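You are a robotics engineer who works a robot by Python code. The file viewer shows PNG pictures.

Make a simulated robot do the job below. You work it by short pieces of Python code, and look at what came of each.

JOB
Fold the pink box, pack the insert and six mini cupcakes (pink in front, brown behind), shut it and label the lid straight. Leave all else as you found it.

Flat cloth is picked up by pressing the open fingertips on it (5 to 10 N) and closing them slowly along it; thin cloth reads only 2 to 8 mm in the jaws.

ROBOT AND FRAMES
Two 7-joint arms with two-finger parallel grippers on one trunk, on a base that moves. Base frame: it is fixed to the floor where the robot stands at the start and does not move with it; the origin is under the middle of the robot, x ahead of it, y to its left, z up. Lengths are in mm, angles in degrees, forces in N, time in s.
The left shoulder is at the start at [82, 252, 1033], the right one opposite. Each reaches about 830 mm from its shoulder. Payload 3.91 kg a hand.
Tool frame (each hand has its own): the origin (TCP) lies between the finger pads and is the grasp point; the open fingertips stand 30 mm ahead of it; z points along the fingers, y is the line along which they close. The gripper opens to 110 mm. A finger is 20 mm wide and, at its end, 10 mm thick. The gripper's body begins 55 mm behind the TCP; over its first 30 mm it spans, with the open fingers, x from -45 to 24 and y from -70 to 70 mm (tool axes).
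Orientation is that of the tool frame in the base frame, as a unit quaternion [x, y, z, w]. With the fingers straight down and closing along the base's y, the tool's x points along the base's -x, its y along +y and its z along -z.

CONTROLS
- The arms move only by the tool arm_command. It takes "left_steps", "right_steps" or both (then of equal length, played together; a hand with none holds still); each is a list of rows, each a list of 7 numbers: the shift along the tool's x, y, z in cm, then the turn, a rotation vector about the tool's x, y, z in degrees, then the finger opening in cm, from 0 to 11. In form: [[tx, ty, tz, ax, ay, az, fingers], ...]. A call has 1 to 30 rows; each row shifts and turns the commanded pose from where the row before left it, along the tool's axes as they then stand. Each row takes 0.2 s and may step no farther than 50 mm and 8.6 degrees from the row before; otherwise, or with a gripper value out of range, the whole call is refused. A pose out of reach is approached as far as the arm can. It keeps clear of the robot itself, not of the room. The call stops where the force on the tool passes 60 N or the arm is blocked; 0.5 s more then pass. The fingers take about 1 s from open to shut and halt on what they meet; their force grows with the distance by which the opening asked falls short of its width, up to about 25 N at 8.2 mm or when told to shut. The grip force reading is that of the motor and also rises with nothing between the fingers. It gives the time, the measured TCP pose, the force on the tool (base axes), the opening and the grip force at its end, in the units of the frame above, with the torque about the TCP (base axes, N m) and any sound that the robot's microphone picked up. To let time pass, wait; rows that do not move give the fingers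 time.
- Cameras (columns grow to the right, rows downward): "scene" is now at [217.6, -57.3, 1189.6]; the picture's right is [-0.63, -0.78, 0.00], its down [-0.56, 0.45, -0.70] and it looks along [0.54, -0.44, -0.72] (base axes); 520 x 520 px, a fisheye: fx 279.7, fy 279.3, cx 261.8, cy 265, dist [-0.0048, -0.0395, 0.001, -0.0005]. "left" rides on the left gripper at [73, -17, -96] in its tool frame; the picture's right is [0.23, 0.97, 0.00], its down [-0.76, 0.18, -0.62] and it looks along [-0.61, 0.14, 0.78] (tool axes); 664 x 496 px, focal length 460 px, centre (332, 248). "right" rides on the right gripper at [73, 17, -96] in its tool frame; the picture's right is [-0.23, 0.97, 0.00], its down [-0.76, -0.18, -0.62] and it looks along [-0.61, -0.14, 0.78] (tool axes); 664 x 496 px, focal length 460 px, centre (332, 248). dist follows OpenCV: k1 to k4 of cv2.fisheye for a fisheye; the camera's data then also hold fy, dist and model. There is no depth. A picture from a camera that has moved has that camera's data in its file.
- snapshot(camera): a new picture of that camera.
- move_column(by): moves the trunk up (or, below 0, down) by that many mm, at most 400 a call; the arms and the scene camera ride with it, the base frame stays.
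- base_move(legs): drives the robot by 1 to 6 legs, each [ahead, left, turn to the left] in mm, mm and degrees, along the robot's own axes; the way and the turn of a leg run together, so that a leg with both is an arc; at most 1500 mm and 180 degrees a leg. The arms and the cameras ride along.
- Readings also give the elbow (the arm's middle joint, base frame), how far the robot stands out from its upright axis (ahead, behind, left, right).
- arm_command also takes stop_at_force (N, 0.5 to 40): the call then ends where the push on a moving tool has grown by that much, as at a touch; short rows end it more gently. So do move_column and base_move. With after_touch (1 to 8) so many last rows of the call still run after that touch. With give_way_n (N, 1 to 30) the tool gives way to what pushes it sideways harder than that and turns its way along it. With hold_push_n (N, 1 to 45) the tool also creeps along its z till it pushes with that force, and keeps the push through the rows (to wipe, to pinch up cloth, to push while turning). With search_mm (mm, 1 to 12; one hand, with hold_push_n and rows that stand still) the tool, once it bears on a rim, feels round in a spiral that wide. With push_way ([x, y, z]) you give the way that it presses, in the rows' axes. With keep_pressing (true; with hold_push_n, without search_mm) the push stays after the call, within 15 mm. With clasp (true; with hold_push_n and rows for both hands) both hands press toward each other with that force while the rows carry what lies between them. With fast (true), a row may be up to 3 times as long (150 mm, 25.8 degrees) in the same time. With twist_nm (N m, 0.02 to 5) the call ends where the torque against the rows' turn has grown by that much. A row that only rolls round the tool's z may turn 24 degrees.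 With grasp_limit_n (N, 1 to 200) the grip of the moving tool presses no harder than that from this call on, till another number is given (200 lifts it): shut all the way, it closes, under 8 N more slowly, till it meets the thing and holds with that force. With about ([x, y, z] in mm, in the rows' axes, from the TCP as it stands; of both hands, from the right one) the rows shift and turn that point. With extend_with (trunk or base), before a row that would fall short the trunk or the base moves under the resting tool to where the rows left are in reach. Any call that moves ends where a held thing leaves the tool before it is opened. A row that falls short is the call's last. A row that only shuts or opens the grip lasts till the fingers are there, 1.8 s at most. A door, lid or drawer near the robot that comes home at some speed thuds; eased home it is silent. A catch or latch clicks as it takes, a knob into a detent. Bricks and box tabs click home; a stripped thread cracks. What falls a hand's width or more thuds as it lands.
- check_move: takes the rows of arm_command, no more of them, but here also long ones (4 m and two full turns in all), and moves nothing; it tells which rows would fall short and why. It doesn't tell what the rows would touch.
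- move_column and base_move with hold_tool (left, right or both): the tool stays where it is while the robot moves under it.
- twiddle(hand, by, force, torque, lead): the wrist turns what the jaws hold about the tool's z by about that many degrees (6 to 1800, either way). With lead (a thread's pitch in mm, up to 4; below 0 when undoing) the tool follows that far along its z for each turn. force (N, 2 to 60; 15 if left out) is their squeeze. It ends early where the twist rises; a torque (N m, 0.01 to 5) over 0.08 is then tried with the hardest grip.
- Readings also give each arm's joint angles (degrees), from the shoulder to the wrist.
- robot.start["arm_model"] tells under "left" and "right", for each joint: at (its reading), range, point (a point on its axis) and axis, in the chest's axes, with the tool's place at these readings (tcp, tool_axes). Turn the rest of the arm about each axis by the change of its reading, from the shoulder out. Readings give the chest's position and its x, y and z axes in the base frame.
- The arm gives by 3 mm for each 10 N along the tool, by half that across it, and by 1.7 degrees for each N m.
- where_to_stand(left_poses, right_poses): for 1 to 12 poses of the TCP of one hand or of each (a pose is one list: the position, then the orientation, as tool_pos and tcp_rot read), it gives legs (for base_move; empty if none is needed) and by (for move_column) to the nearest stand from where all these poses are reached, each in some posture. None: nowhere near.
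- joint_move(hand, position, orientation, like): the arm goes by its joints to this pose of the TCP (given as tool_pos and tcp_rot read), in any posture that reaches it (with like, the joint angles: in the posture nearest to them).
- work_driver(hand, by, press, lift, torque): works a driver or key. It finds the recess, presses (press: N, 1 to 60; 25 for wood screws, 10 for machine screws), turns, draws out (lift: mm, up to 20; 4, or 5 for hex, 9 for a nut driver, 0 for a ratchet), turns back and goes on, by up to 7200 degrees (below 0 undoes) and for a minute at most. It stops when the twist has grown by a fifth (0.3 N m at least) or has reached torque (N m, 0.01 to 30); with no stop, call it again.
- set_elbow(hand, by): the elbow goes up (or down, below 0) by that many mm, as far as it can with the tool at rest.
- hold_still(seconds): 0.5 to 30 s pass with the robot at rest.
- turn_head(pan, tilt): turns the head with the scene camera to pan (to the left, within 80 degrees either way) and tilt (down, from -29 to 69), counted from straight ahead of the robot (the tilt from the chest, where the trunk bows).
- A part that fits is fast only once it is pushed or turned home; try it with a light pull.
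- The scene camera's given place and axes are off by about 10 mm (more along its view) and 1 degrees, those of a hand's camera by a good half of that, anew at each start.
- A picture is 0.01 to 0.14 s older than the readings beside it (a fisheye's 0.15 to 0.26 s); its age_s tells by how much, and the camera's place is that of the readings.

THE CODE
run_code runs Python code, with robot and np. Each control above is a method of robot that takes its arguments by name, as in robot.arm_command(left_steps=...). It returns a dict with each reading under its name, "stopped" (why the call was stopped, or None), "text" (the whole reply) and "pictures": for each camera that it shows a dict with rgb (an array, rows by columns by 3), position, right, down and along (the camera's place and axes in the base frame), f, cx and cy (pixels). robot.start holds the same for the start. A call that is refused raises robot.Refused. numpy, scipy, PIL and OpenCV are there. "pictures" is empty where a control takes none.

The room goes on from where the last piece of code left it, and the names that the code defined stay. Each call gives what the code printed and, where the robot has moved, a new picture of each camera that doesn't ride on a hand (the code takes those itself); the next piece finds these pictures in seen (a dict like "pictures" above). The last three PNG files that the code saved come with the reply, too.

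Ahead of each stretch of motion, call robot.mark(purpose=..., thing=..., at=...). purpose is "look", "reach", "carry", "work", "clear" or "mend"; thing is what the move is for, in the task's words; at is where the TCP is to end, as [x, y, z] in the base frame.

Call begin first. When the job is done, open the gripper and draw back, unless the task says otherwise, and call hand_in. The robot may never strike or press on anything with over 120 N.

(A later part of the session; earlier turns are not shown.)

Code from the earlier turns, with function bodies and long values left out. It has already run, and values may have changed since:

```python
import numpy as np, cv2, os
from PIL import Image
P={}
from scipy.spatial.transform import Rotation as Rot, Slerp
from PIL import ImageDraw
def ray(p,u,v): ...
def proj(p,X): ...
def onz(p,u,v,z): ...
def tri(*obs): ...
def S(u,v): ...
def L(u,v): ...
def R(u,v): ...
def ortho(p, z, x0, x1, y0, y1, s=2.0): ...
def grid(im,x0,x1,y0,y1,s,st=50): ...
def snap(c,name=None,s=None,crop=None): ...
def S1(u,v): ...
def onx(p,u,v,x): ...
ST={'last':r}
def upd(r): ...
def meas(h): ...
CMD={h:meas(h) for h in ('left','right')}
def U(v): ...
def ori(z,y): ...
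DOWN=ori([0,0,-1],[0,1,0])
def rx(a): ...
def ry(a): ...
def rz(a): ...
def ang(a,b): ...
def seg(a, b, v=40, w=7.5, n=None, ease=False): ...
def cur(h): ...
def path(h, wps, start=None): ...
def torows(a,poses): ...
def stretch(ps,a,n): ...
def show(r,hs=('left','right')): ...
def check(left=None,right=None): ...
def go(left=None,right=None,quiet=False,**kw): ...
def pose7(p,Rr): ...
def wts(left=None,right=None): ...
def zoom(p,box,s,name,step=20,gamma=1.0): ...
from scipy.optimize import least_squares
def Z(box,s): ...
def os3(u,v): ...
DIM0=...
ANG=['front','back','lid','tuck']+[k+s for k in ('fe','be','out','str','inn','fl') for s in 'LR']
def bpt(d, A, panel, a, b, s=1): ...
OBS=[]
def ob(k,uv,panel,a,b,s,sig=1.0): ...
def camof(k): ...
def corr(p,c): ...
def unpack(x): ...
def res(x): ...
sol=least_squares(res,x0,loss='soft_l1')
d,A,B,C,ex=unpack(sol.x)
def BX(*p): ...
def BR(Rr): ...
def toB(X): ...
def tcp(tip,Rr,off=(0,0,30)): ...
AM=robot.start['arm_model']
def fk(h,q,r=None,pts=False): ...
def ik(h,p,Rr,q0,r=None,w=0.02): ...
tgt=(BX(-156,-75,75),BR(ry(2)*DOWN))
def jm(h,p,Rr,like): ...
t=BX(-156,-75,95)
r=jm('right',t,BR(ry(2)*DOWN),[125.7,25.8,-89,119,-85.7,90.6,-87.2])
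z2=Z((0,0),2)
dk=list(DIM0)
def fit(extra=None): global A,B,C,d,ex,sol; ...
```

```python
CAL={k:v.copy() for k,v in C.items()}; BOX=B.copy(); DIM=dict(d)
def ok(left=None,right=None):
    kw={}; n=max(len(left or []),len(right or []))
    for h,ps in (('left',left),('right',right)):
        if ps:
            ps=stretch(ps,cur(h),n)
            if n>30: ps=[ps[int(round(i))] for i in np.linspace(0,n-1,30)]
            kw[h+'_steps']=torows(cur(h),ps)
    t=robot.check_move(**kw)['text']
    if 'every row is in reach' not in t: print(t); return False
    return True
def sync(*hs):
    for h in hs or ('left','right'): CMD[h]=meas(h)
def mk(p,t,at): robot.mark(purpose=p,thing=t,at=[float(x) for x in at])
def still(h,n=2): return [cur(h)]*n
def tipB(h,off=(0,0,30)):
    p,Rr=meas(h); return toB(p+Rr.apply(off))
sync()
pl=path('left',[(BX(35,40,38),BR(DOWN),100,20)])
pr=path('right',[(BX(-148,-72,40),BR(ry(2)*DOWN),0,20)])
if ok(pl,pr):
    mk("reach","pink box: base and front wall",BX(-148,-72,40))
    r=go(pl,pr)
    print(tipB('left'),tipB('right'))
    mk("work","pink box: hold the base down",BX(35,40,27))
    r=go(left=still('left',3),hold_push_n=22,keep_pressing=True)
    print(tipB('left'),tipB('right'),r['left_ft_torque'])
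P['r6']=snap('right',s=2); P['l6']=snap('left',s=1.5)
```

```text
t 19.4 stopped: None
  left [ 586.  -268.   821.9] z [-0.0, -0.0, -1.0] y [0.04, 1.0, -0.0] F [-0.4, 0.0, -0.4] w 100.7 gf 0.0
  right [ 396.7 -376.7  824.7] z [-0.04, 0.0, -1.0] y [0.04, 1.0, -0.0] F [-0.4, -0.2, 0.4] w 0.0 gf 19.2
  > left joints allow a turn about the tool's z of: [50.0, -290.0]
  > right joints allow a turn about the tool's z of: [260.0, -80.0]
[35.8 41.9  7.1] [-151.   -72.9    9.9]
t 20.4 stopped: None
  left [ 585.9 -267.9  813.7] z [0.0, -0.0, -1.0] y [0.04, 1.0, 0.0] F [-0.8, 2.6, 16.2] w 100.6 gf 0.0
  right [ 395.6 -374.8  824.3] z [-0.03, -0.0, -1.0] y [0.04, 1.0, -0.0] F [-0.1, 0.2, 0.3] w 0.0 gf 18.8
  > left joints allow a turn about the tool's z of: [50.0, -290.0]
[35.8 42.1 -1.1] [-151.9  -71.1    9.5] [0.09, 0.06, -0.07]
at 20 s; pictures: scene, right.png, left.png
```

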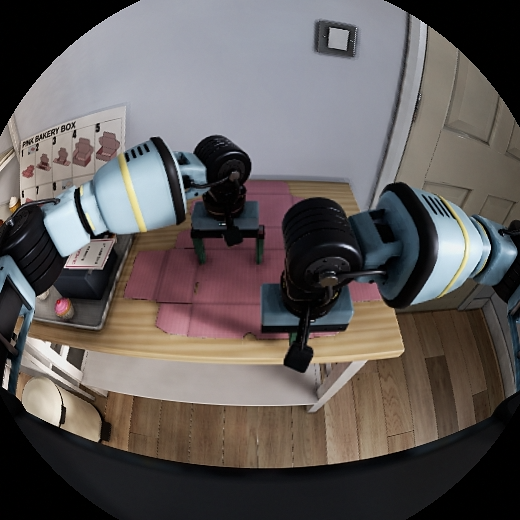

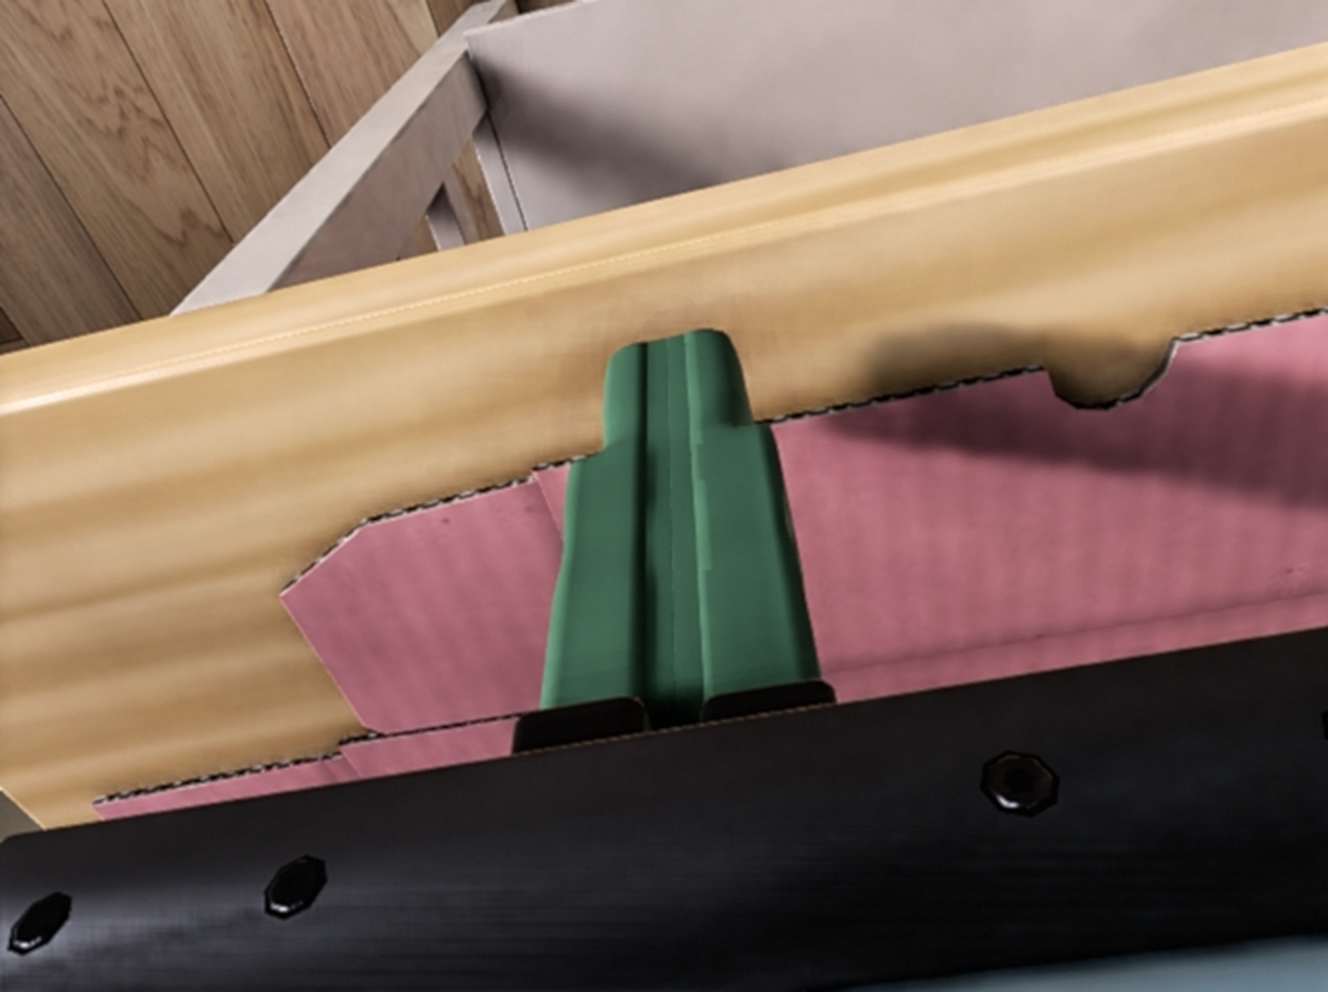

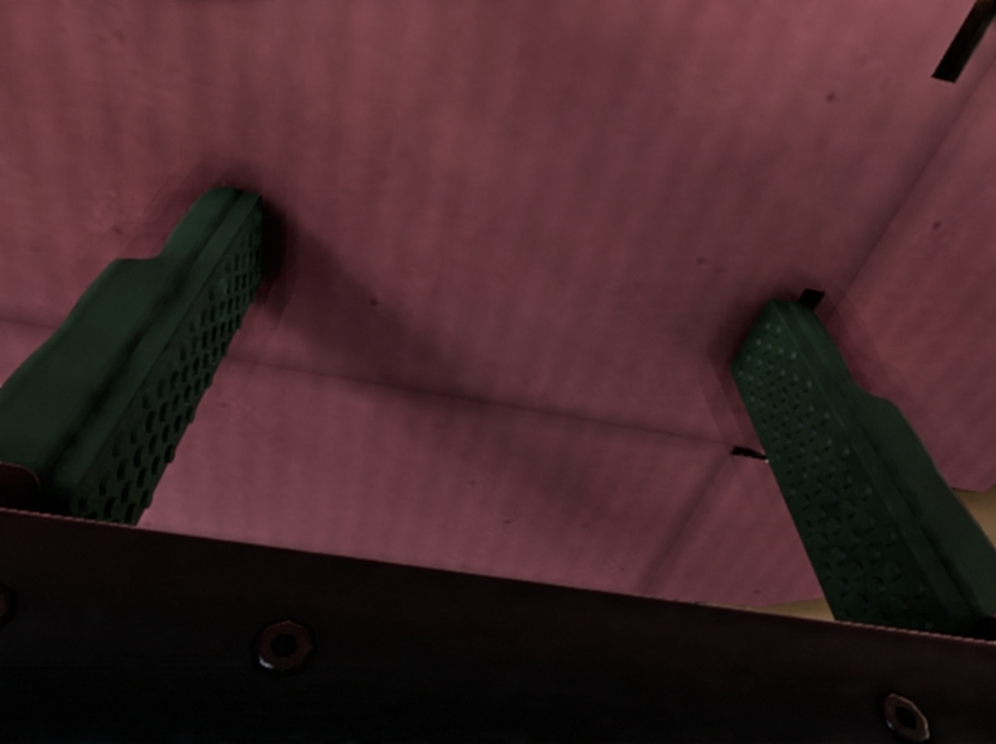

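```python
BOX[2]=783.9
def rel(h,dB,v=40,g=None,Rr=None,n=None):
    a=cur(h); return seg(a,(a[0]+rz(BOX[3]).apply(dB),Rr if Rr is not None else a[1],a[2] if g is None else g),v=v,n=n)
def FB(h): return rz(-BOX[3]).apply(np.array(ST['last'][h+'_wrist_force']))
sync('right')
mk("reach","pink box: front wall's edge",BX(-143,-72,28))
r=go(right=rel('right',[4,0,-9],v=5)+seg((CMD['right'][0]+rz(BOX[3]).apply([4,0,-9]),CMD['right'][1],0),(CMD['right'][0]+rz(BOX[3]).apply([4,0,-16]),CMD['right'][1],0),v=1.5),stop_at_force=2)
print(tipB('right'),FB('right'))
```

```text
t 23.4 stopped: stopped in row 7 (right hand): the force on the tool changed by as much as was asked; the commanded pose now lies on the row's line, as far along as the tool got
  left [ 585.8 -267.9  813.7] z [0.01, -0.0, -1.0] y [0.04, 1.0, 0.0] F [-1.9, 3.1, 22.2] w 100.6 gf 0.0
  right [ 402.1 -376.3  810.3] z [-0.03, 0.0, -1.0] y [0.04, 1.0, -0.0] F [-1.1, 0.3, 1.4] w 0.0 gf 18.8
  > right joints allow a turn about the tool's z of: [260.0, -80.0]
  > stopped in row 7 (right hand): the force on the tool changed by as much as was asked; the commanded pose now lies on the row's line, as far along as the tool got
[-145.3  -72.3   -3.6] [-1.1  0.3  1.4]
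at 23 s; pictures: scene
```

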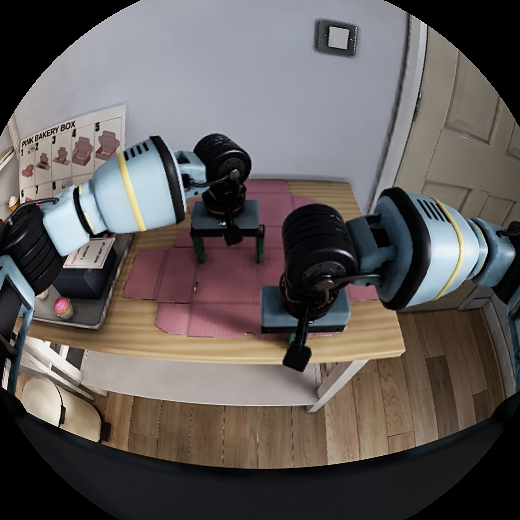

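```python
mk("work","pink box: fold the front wall up",BX(-142,-72,27))
r=go(right=rel('right',[7,0,0],v=1.0),stop_at_force=6)
print(tipB('right'),FB('right'),tipB('left'),FB('left'))
P['r7']=snap('right',s=2)
```

```text
t 25.0 stopped: stopped in row 6 (right hand): the force on the tool changed by as much as was asked; the commanded pose now lies on the row's line, as far along as the tool got
  left [ 585.9 -267.9  813.7] z [0.01, -0.0, -1.0] y [0.03, 1.0, 0.0] F [-1.3, 3.0, 21.6] w 100.6 gf 0.0
  right [ 402.9 -378.3  810.4] z [-0.03, -0.0, -1.0] y [0.03, 1.0, -0.0] F [-0.2, -0.8, 0.5] w 0.0 gf 19.0
  > right joints allow a turn about the tool's z of: [260.0, -80.0]
  > stopped in row 6 (right hand): the force on the tool changed by as much as was asked; the commanded pose now lies on the row's line, as far along as the tool got
[-144.6  -74.3   -3.5] [-0.2 -0.8  0.5] [35.9 42.1 -0.2] [-1.4  3.  21.6]
at 25 s; pictures: scene, right.png
```

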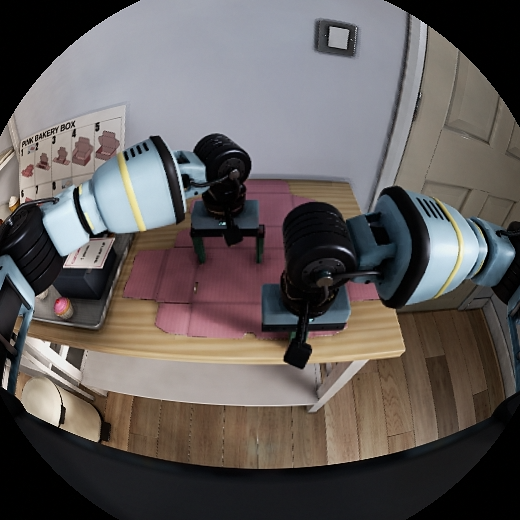

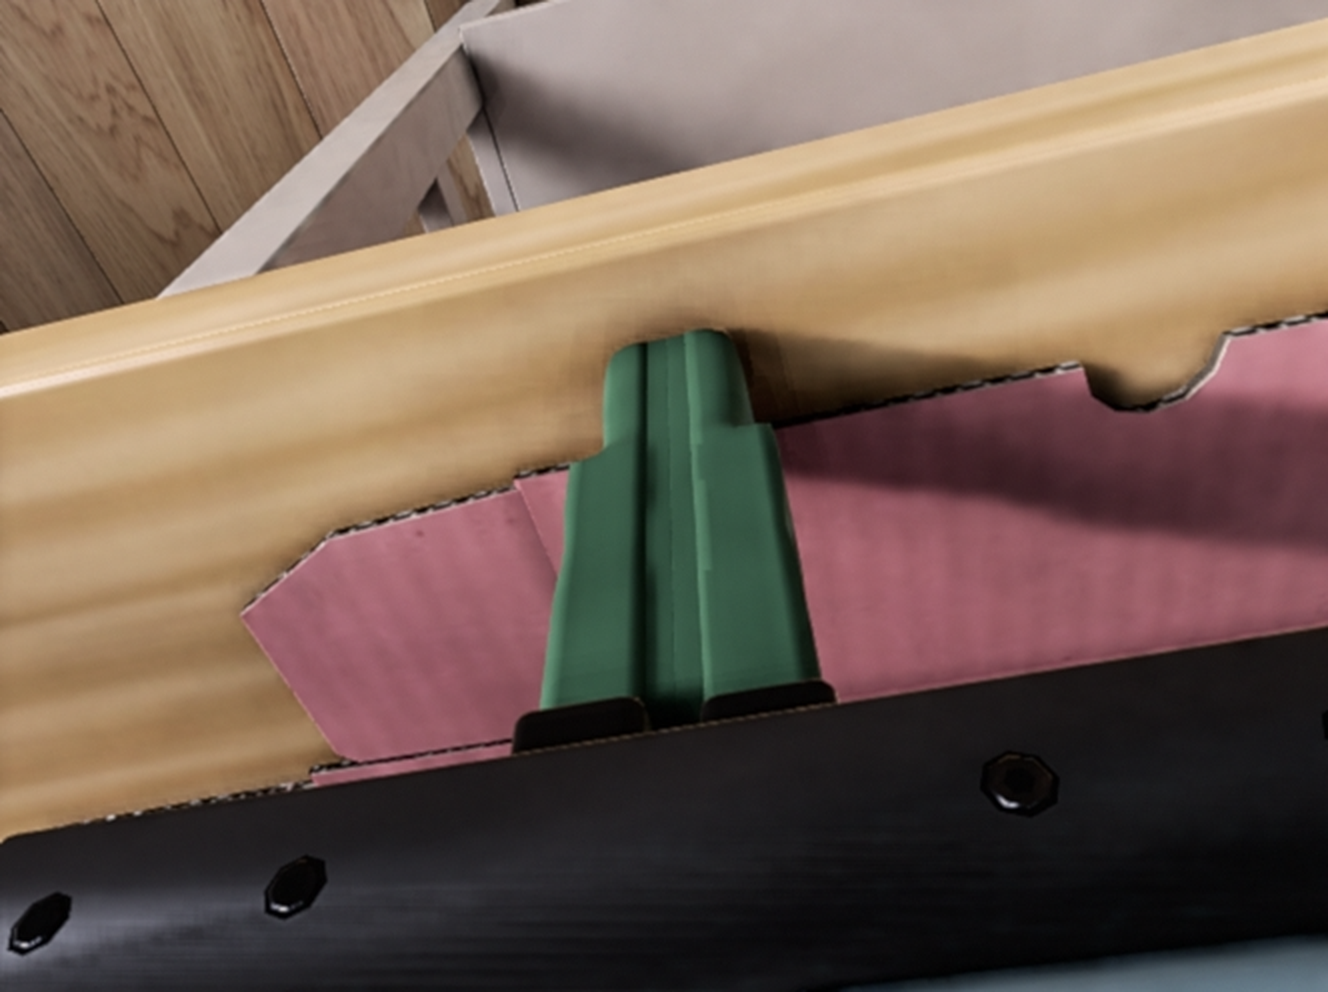

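```python
sync('right'); a=cur('right')
ps=[a,a]
for th in [1.5,4,8,13,18,23,28]:
    t=np.radians(th); ps.append((a[0]+rz(BOX[3]).apply([66*(1-np.cos(t)),0,66*np.sin(t)]),a[1],0))
mk("work","pink box: fold the front wall up",ps[-1][0])
r=go(right=ps,hold_push_n=6,push_way=[-1,0,0])
print(tipB('right'),FB('right'),tipB('left'),FB('left'))
P['r8']=snap('right',s=2)
```

```text
t 27.1 stopped: None
  left [ 586.1 -268.   813.7] z [0.01, -0.0, -1.0] y [0.03, 1.0, -0.0] F [-0.1, 1.7, 22.9] w 100.6 gf 0.0
  right [ 418.3 -376.9  840.5] z [-0.03, -0.0, -1.0] y [0.03, 1.0, -0.0] F [-0.3, 0.1, -0.3] w 0.0 gf 19.1
  > right joints allow a turn about the tool's z of: [260.0, -80.0]
[-129.2  -72.4   26.6] [-0.3  0.1 -0.3] [36.1 41.9 -0.2] [-0.2  1.7 22.9]
at 27 s; pictures: scene, right.png
```

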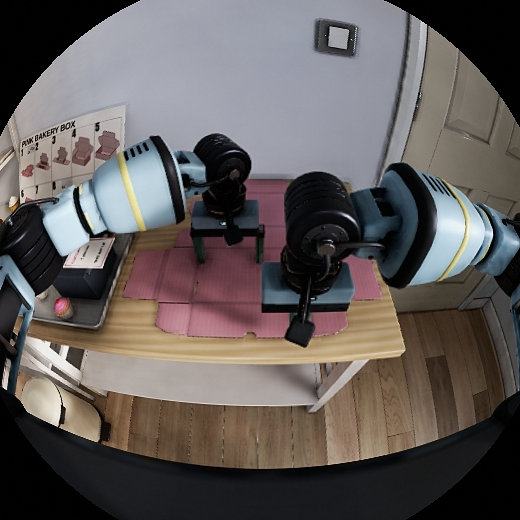

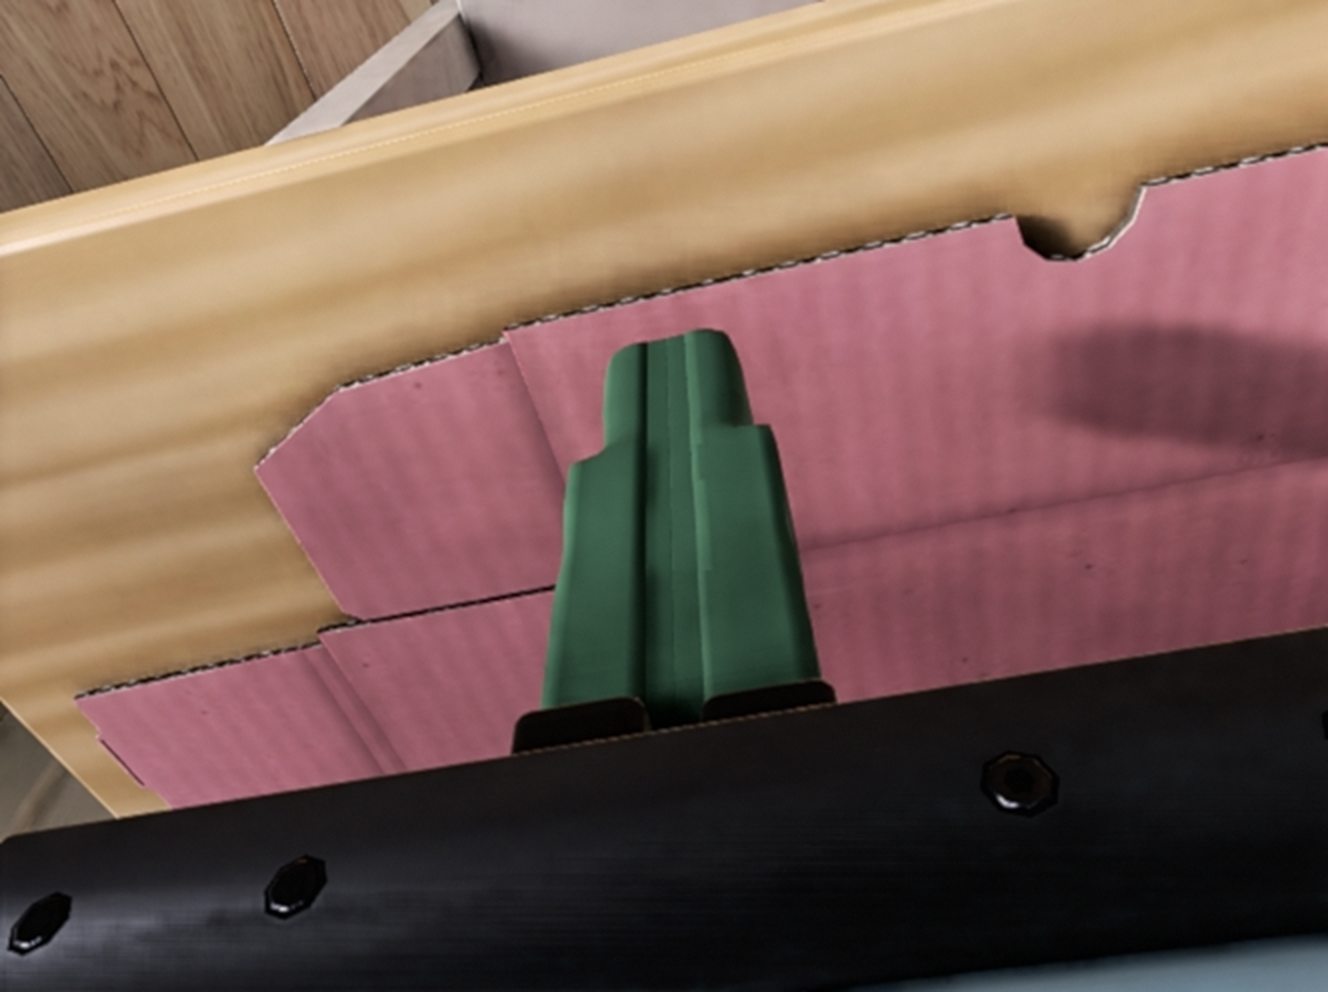

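```python
def cp(k): 
    p=P[k] if isinstance(k,str) else k
    c='scene' if p.get('model')=='fisheye' else ('left' if k[0]=='l' else 'right')
    return corr(p,CAL[c])
AN={k:0. for k in ANG}
def outline(d=None,A=None):
    d=d or DIM;A=A or AN;Ls=[]
    def poly(pn,pts,s): Ls.append([bpt(d,A,pn,a,b,s) for a,b in pts])
    D,We=d['D'],d['We']
    for s in(1,-1):
        poly('base',[(-D,0),(-D,d['Ws']),(D,d['Ws']),(D,0)],s)
        for q in(1,-1): poly('base',[(q*d['sa']-d['sl'],d['sy']),(q*d['sa']+d['sl'],d['sy'])],s)
        poly('front',[(0,We),(d['Hf'],We),(d['Hf'],d['nw'])],s)
        poly('back',[(0,We),(d['Hb'],We),(d['Hb'],0)],s)
        for e in('fe','be'): poly(e,[(d['Hf']-1,0),(d['Eh'],d['Ec']),(d['Ee'],d['E']),(5,d['E']),(2,d['E']-5),(2,0)],s)
        poly('out',[(-d['Do'],0),(-d['Do'],d['Ho']),(d['Do'],d['Ho']),(d['Do'],0)],s)
        poly('inn',[(-d['Di0'],0),(-d['Di1'],d['Hi']),(d['Di1'],d['Hi']),(d['Di0'],0),(-d['Di0'],0)],s)
        poly('lid',[(0,d['Lw']),(d['Ld'],d['Lw']),(d['Ld'],0)],s)
        poly('fl',[(1,0),(10,20),(25,38),(42,51),(d['Fb'],d['Fl']),(d['Fa'],d['Fl']),(d['Ld']-6,0)],s)
        poly('tuck',[(0,93),(45,91),(56,86),(60,75),(60,0)],s)
    return Ls
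def overlay(k,name,s=2,A=None,extra=(),crop=None,gamma=1):
    p=cp(k); a=(p['rgb']/255.)**gamma; im=Image.fromarray((a*255).astype(np.uint8))
    crop=crop or (0,0,im.width,im.height); im=im.crop(crop); im=im.resize((int(im.width*s),int(im.height*s)),Image.BICUBIC); dr=ImageDraw.Draw(im)
    for Lq in list(outline(A=A))+list(extra):
        for u,v in zip(Lq[:-1],Lq[1:]):
            X=np.array([BX(np.array(u)+(np.array(v)-np.array(u))*t) for t in np.linspace(0,1,8)])
            if ((X-p['position'])@p['along']).min()<10: continue
            uv=(proj(p,X)+.5-np.array(crop[:2]))*s; dr.line([tuple(x) for x in uv],fill=(0,255,255),width=1)
    im.save(name+'.png')
for k,uv in [('r7',[(515,484),(1083,368),(1226,337),(312,776),(243,610)]),('r8',[(503,331),(1014,218),(1143,187),(319,633),(257,469)]),('r6',[(532,472),(1045,371),(1176,343),(340,747),(280,595)])]:
    print(k,[toB(onz(cp(k),*z2(*q),BOX[2])) for q in uv])
overlay('r8','a'); overlay('r7','b')
```

```text
r7 [array([-132.5, -105.6,    0. ]), array([-133.4,  -12.1,    0. ]), array([-134. ,    8.9,    0. ]), array([ -66.2, -176.2,    0. ]), array([-116.1, -165.8,    0. ])]
r8 [array([-131.3, -107.3,    0. ]), array([-131.5,  -12.6,    0. ]), array([-132.,    9.,    0.]), array([ -64.9, -177.6,    0. ]), array([-112.7, -168.6,    0. ])]
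r6 [array([-133. , -105.9,    0. ]), array([-132.7,  -11.2,    0. ]), array([-133. ,   10.7,    0. ]), array([ -65.3, -178. ,    0. ]), array([-115., -168.,    0.])]
at 27 s; pictures: a.png, b.png
```

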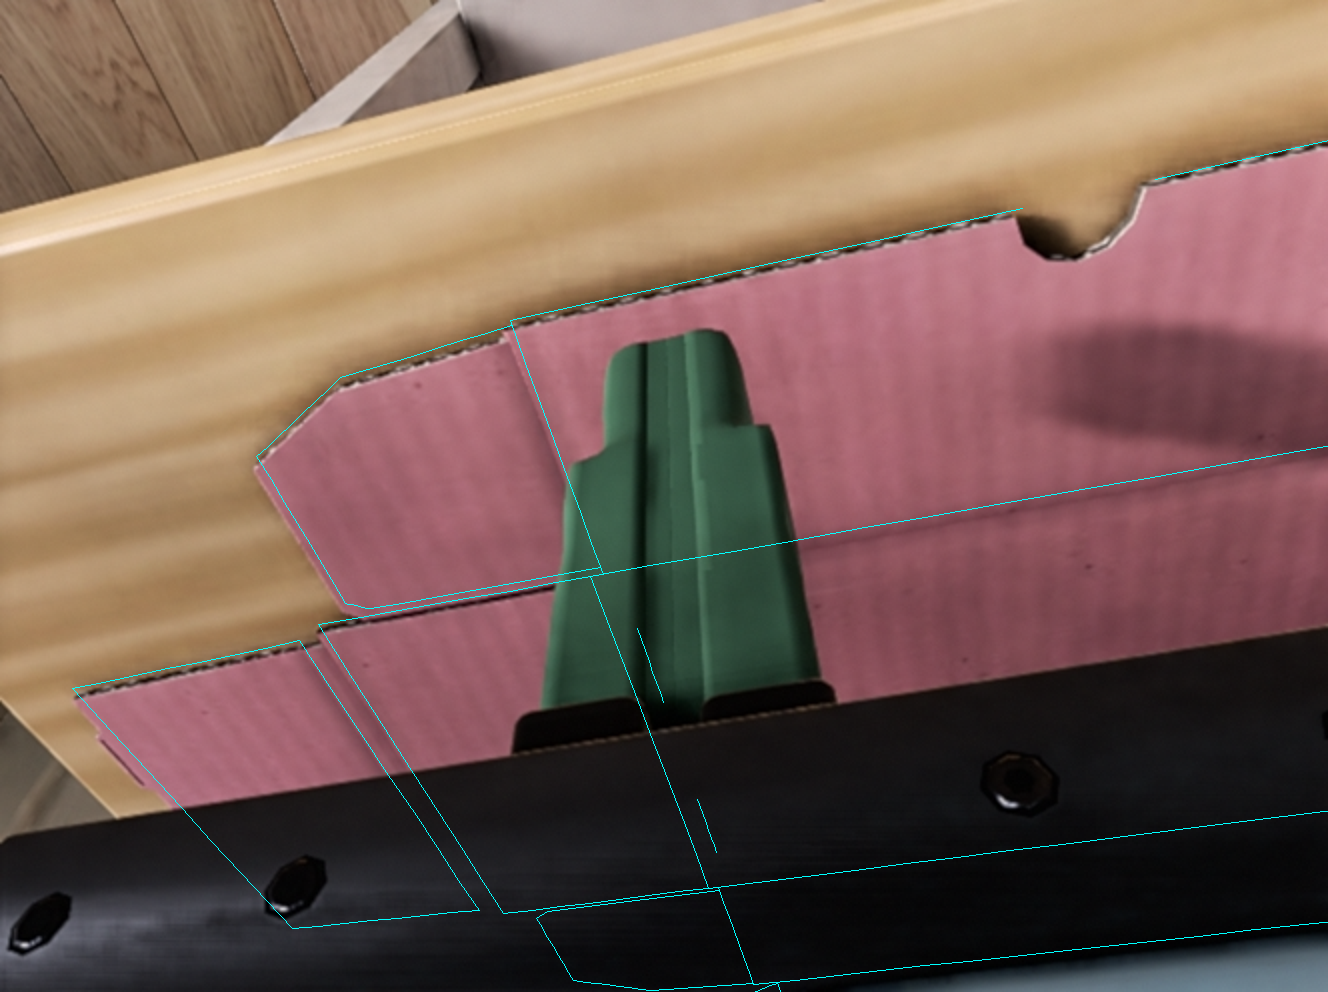

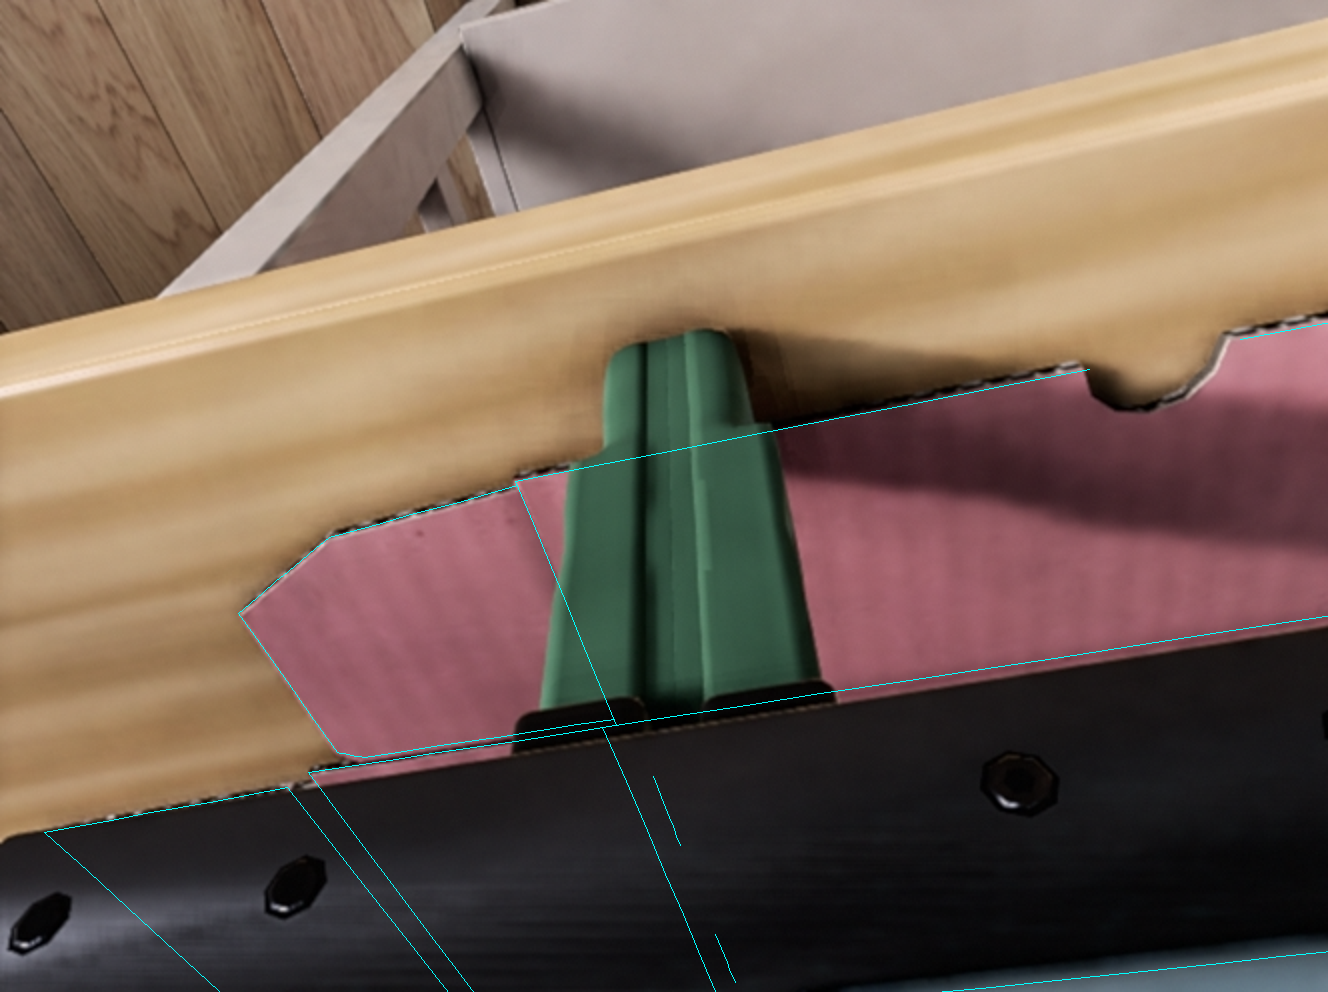

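```python
sync('right')
R0=BR(ry(1)*DOWN)
pr=path('right',[(BX(-147,-72,42),R0,0,12),(BX(-147,-72,31),R0,0,6),(BX(-147,-72,23),R0,0,1.5)])
mk("mend","pink box: front wall's edge",BX(-147,-72,27))
r=go(right=pr,stop_at_force=2.5)
print(tipB('right'),FB('right'))
P['r9']=snap('right',s=2)
```

```text
t 30.3 stopped: stopped in row 10 (right hand): the force on the tool changed by as much as was asked; the commanded pose now lies on the row's line, as far along as the tool got
  left [ 586.1 -268.   813.7] z [0.01, -0.0, -1.0] y [0.03, 1.0, -0.0] F [-0.4, 2.4, 21.5] w 100.6 gf 0.0
  right [ 400.3 -377.   810.4] z [-0.01, 0.01, -1.0] y [0.03, 1.0, 0.01] F [0.0, -0.7, 1.5] w 0.0 gf 18.6
  > right joints allow a turn about the tool's z of: [260.0, -80.0]
  > stopped in row 10 (right hand): the force on the tool changed by as much as was asked; the commanded pose now lies on the row's line, as far along as the tool got
[-146.5  -72.9   -3.5] [ 0.  -0.7  1.5]
at 30 s; pictures: scene, right.png
```

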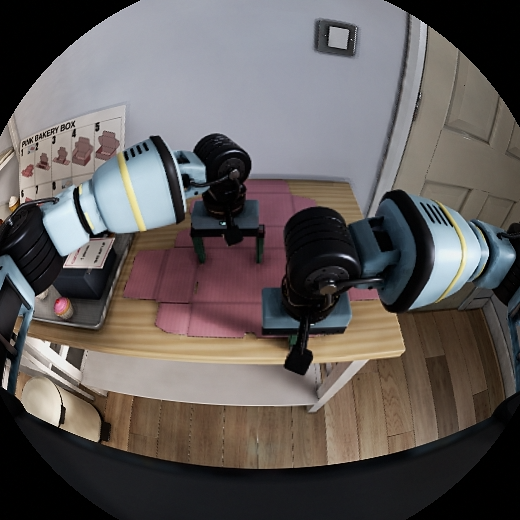

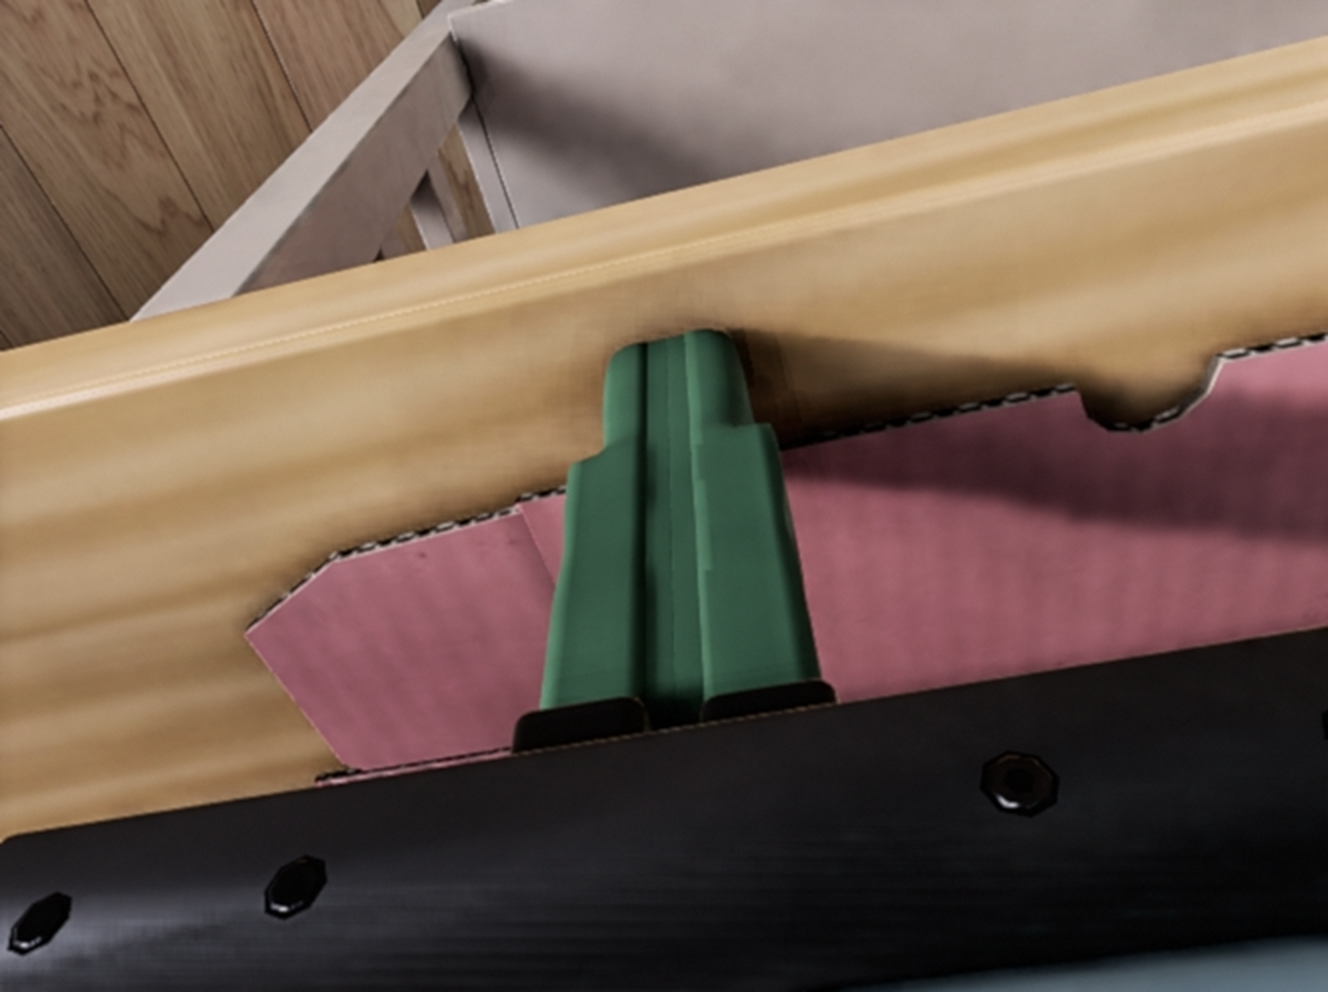

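```python
sync('right')
mk("work","pink box: fold the front wall up",BX(-120,-72,55))
r=go(right=rel('right',[7,0,0],v=2.5)); print(tipB('right'),FB('right'),FB('left'))
CO=(-10,0,30)
c0=toB(CMD['right'][0]+CMD['right'][1].apply(CO)); print('corner cmd',c0)
def farc(th,al,rad=None,y=None):
    t=np.radians(th); rad=(-67.5-c0[0]) if rad is None else rad
    Rr=BR(ry(-al)*DOWN); p=BX(-67.5-rad*np.cos(t),c0[1] if y is None else y,c0[2]+rad*np.sin(t))
    return (tcp(p,Rr,CO),Rr,0)
if FB('right')[0]<-4:
    r=go(right=[farc(2,-1),farc(5,3),farc(9,8)]); print(tipB('right',CO),FB('right'),FB('left'))
P['r10']=snap('right',s=2)
```

```text
t 31.2 stopped: None
  left [ 586.1 -268.   813.7] z [0.01, -0.0, -1.0] y [0.03, 1.0, 0.0] F [-0.6, 1.6, 22.2] w 100.6 gf 0.1
  right [ 403.4 -376.9  810.2] z [-0.02, 0.0, -1.0] y [0.03, 1.0, 0.0] F [-3.9, -0.4, -0.2] w 0.0 gf 19.0
  > right joints allow a turn about the tool's z of: [260.0, -80.0]
[-143.6  -72.7   -3.7] [-3.9 -0.5 -0.2] [-0.7  1.6 22.2]
corner cmd [-129.5  -72.9   -3.6]
at 31 s; pictures: scene, right.png
```

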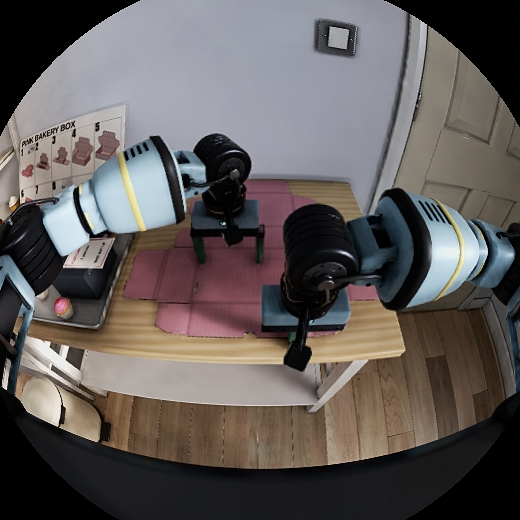

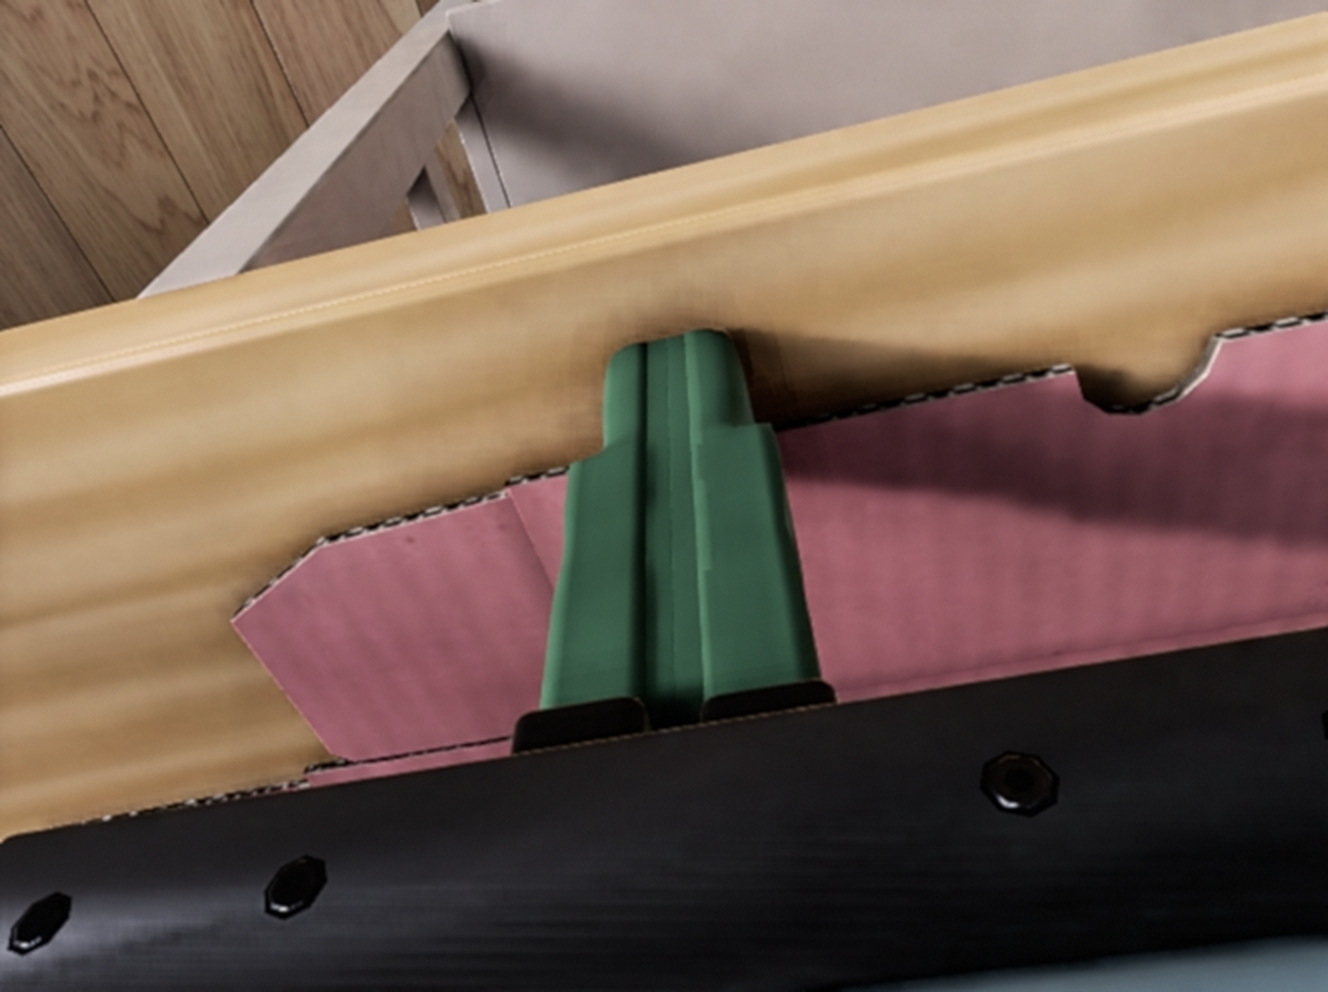

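```python
r=go(right=rel('right',[3,0,0],v=3)); print(tipB('right'),FB('right'),FB('left'))
c0=toB(CMD['right'][0]+CMD['right'][1].apply(CO)); print('corner cmd',c0)
if FB('right')[0]<-6:
    r=go(right=[farc(2,-1),farc(5,3),farc(9,8)]); print(tipB('right',CO),FB('right'),FB('left'))
P['r10']=snap('right',s=2)
```

```text
t 31.9 stopped: None
  left [ 586.4 -268.   813.7] z [0.01, -0.0, -1.0] y [0.03, 1.0, 0.0] F [1.7, 3.3, 20.5] w 100.3 gf 0.0
  right [ 405.2 -377.8  810.8] z [-0.03, 0.0, -1.0] y [0.03, 1.0, 0.0] F [-10.1, -2.6, 2.5] w 0.0 gf 18.6
  > right joints allow a turn about the tool's z of: [260.0, -80.0]
[-142.1  -73.7   -3.1] [-10.   -2.9   2.5] [ 1.6  3.4 20.5]
corner cmd [-126.5  -72.9   -3.6]
t 32.9 stopped: None
  left [ 586.7 -267.4  812.3] z [0.01, -0.0, -1.0] y [0.03, 1.0, 0.0] F [0.4, 1.6, 21.5] w 100.0 gf 0.0
  right [ 406.6 -374.9  817.6] z [0.14, -0.01, -0.99] y [0.03, 1.0, -0.01] F [0.4, 0.5, 0.6] w 0.0 gf 18.3
  > right joints allow a turn about the tool's z of: [260.0, -90.0]
[-126.   -70.9    5.3] [0.4 0.5 0.6] [ 0.3  1.6 21.5]
at 33 s; pictures: scene, right.png
```

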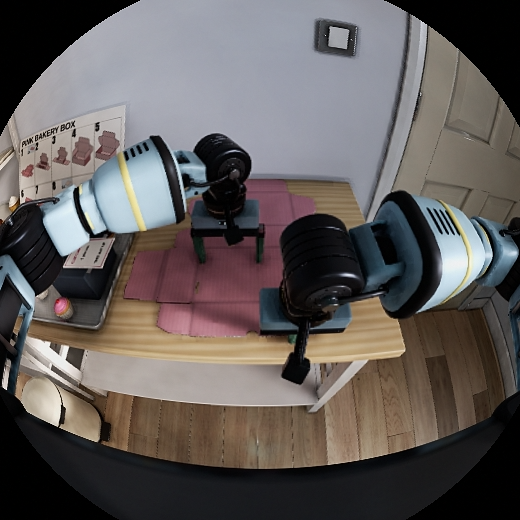

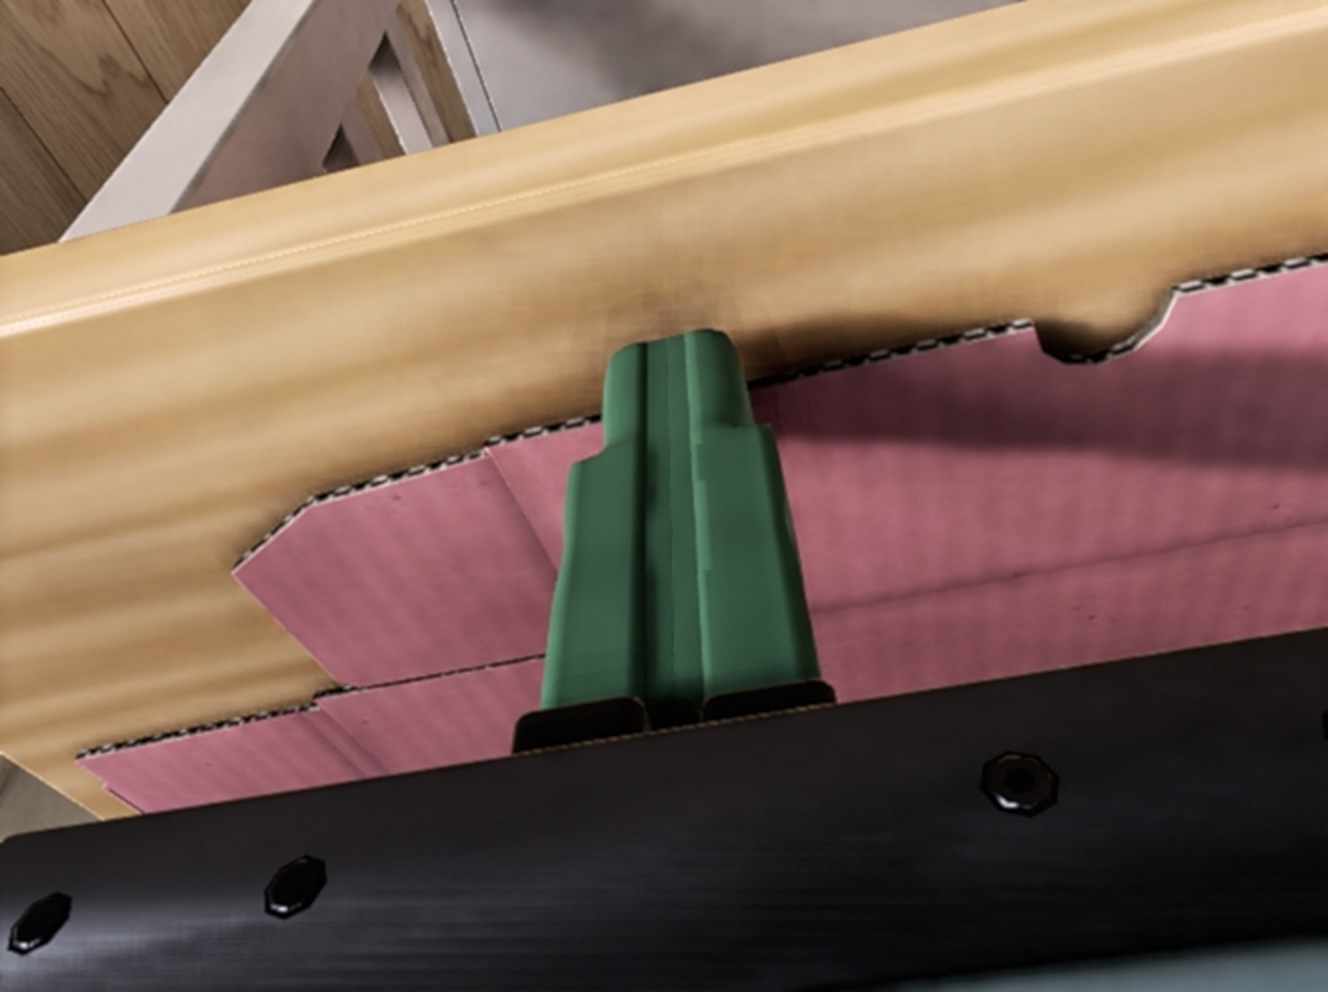

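```python
for k,uv in [('r9',[(517,504),(1076,392),(1221,360),(316,783),(246,634)]),('r10',[(485,449),(1033,329),(1176,294),(317,699),(233,571),(76,760)])]:
    print(k,[toB(onz(cp(k),*z2(*q),BOX[2])) for q in uv])
print('table edge',[toB(onz(cp('r10'),*z2(*q),780.3)) for q in [(0,335),(660,192),(1327,72),(0,755),(103,818)]])
print('table corner',toB(onz(cp('r4'),*z2(32,372),780.3)),toB(onz(cp('r4'),*z2(327,780),780.3)))
P['l10']=snap('left',s=2)
overlay('l10','a'); zoom(P['r10'],(480,110,664,220),8,'b')
s3=cp('s3')
print('wall',[toB(onz(s3,(u+.5)/2.5-.5,(v+.5)/2.5-.5,780.3)) for u,v in [(875,458),(400,455),(255,820),(328,605)]])
print('leg',[onz(s3,(u+.5)/2.5-.5,(v+.5)/2.5-.5,0) for u,v in [(782,1033),(265,992)]])
```

```text
r9 [array([-131.4, -106. ,    0. ]), array([-131.8,  -12.1,    0. ]), array([-132.4,    9.8,    0. ]), array([ -65.7, -176.9,    0. ]), array([-113.4, -167.8,    0. ])]
r10 [array([-125.1, -110.7,    0. ]), array([-127.3,  -14.9,    0. ]), array([-128.6,    7.1,    0. ]), array([ -57.6, -180. ,    0. ]), array([-106.2, -172.4,    0. ]), array([ -48. , -253.8,    0. ])]
table edge [array([-165.8, -178.5,   -3.6]), array([-163.8,  -68.9,   -3.6]), array([-158.6,   23.4,   -3.6]), array([ -50.5, -276.5,   -3.6]), array([ -10.5, -275.3,   -3.6])]
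table corner [-167.7 -272.2   -3.6] [  -4.8 -273.9   -3.6]
wall [array([ 338.2, -277.3,   -3.6]), array([339.7, 272.7,  -3.6]), array([-128.6,  275.7,   -3.6]), array([ 92.7, 277.5,  -3.6])]
leg [array([ 409.3, -551.3,    0. ]), array([451.7, 386.5,   0. ])]
at 33 s; pictures: left.png, a.png, b.png
```

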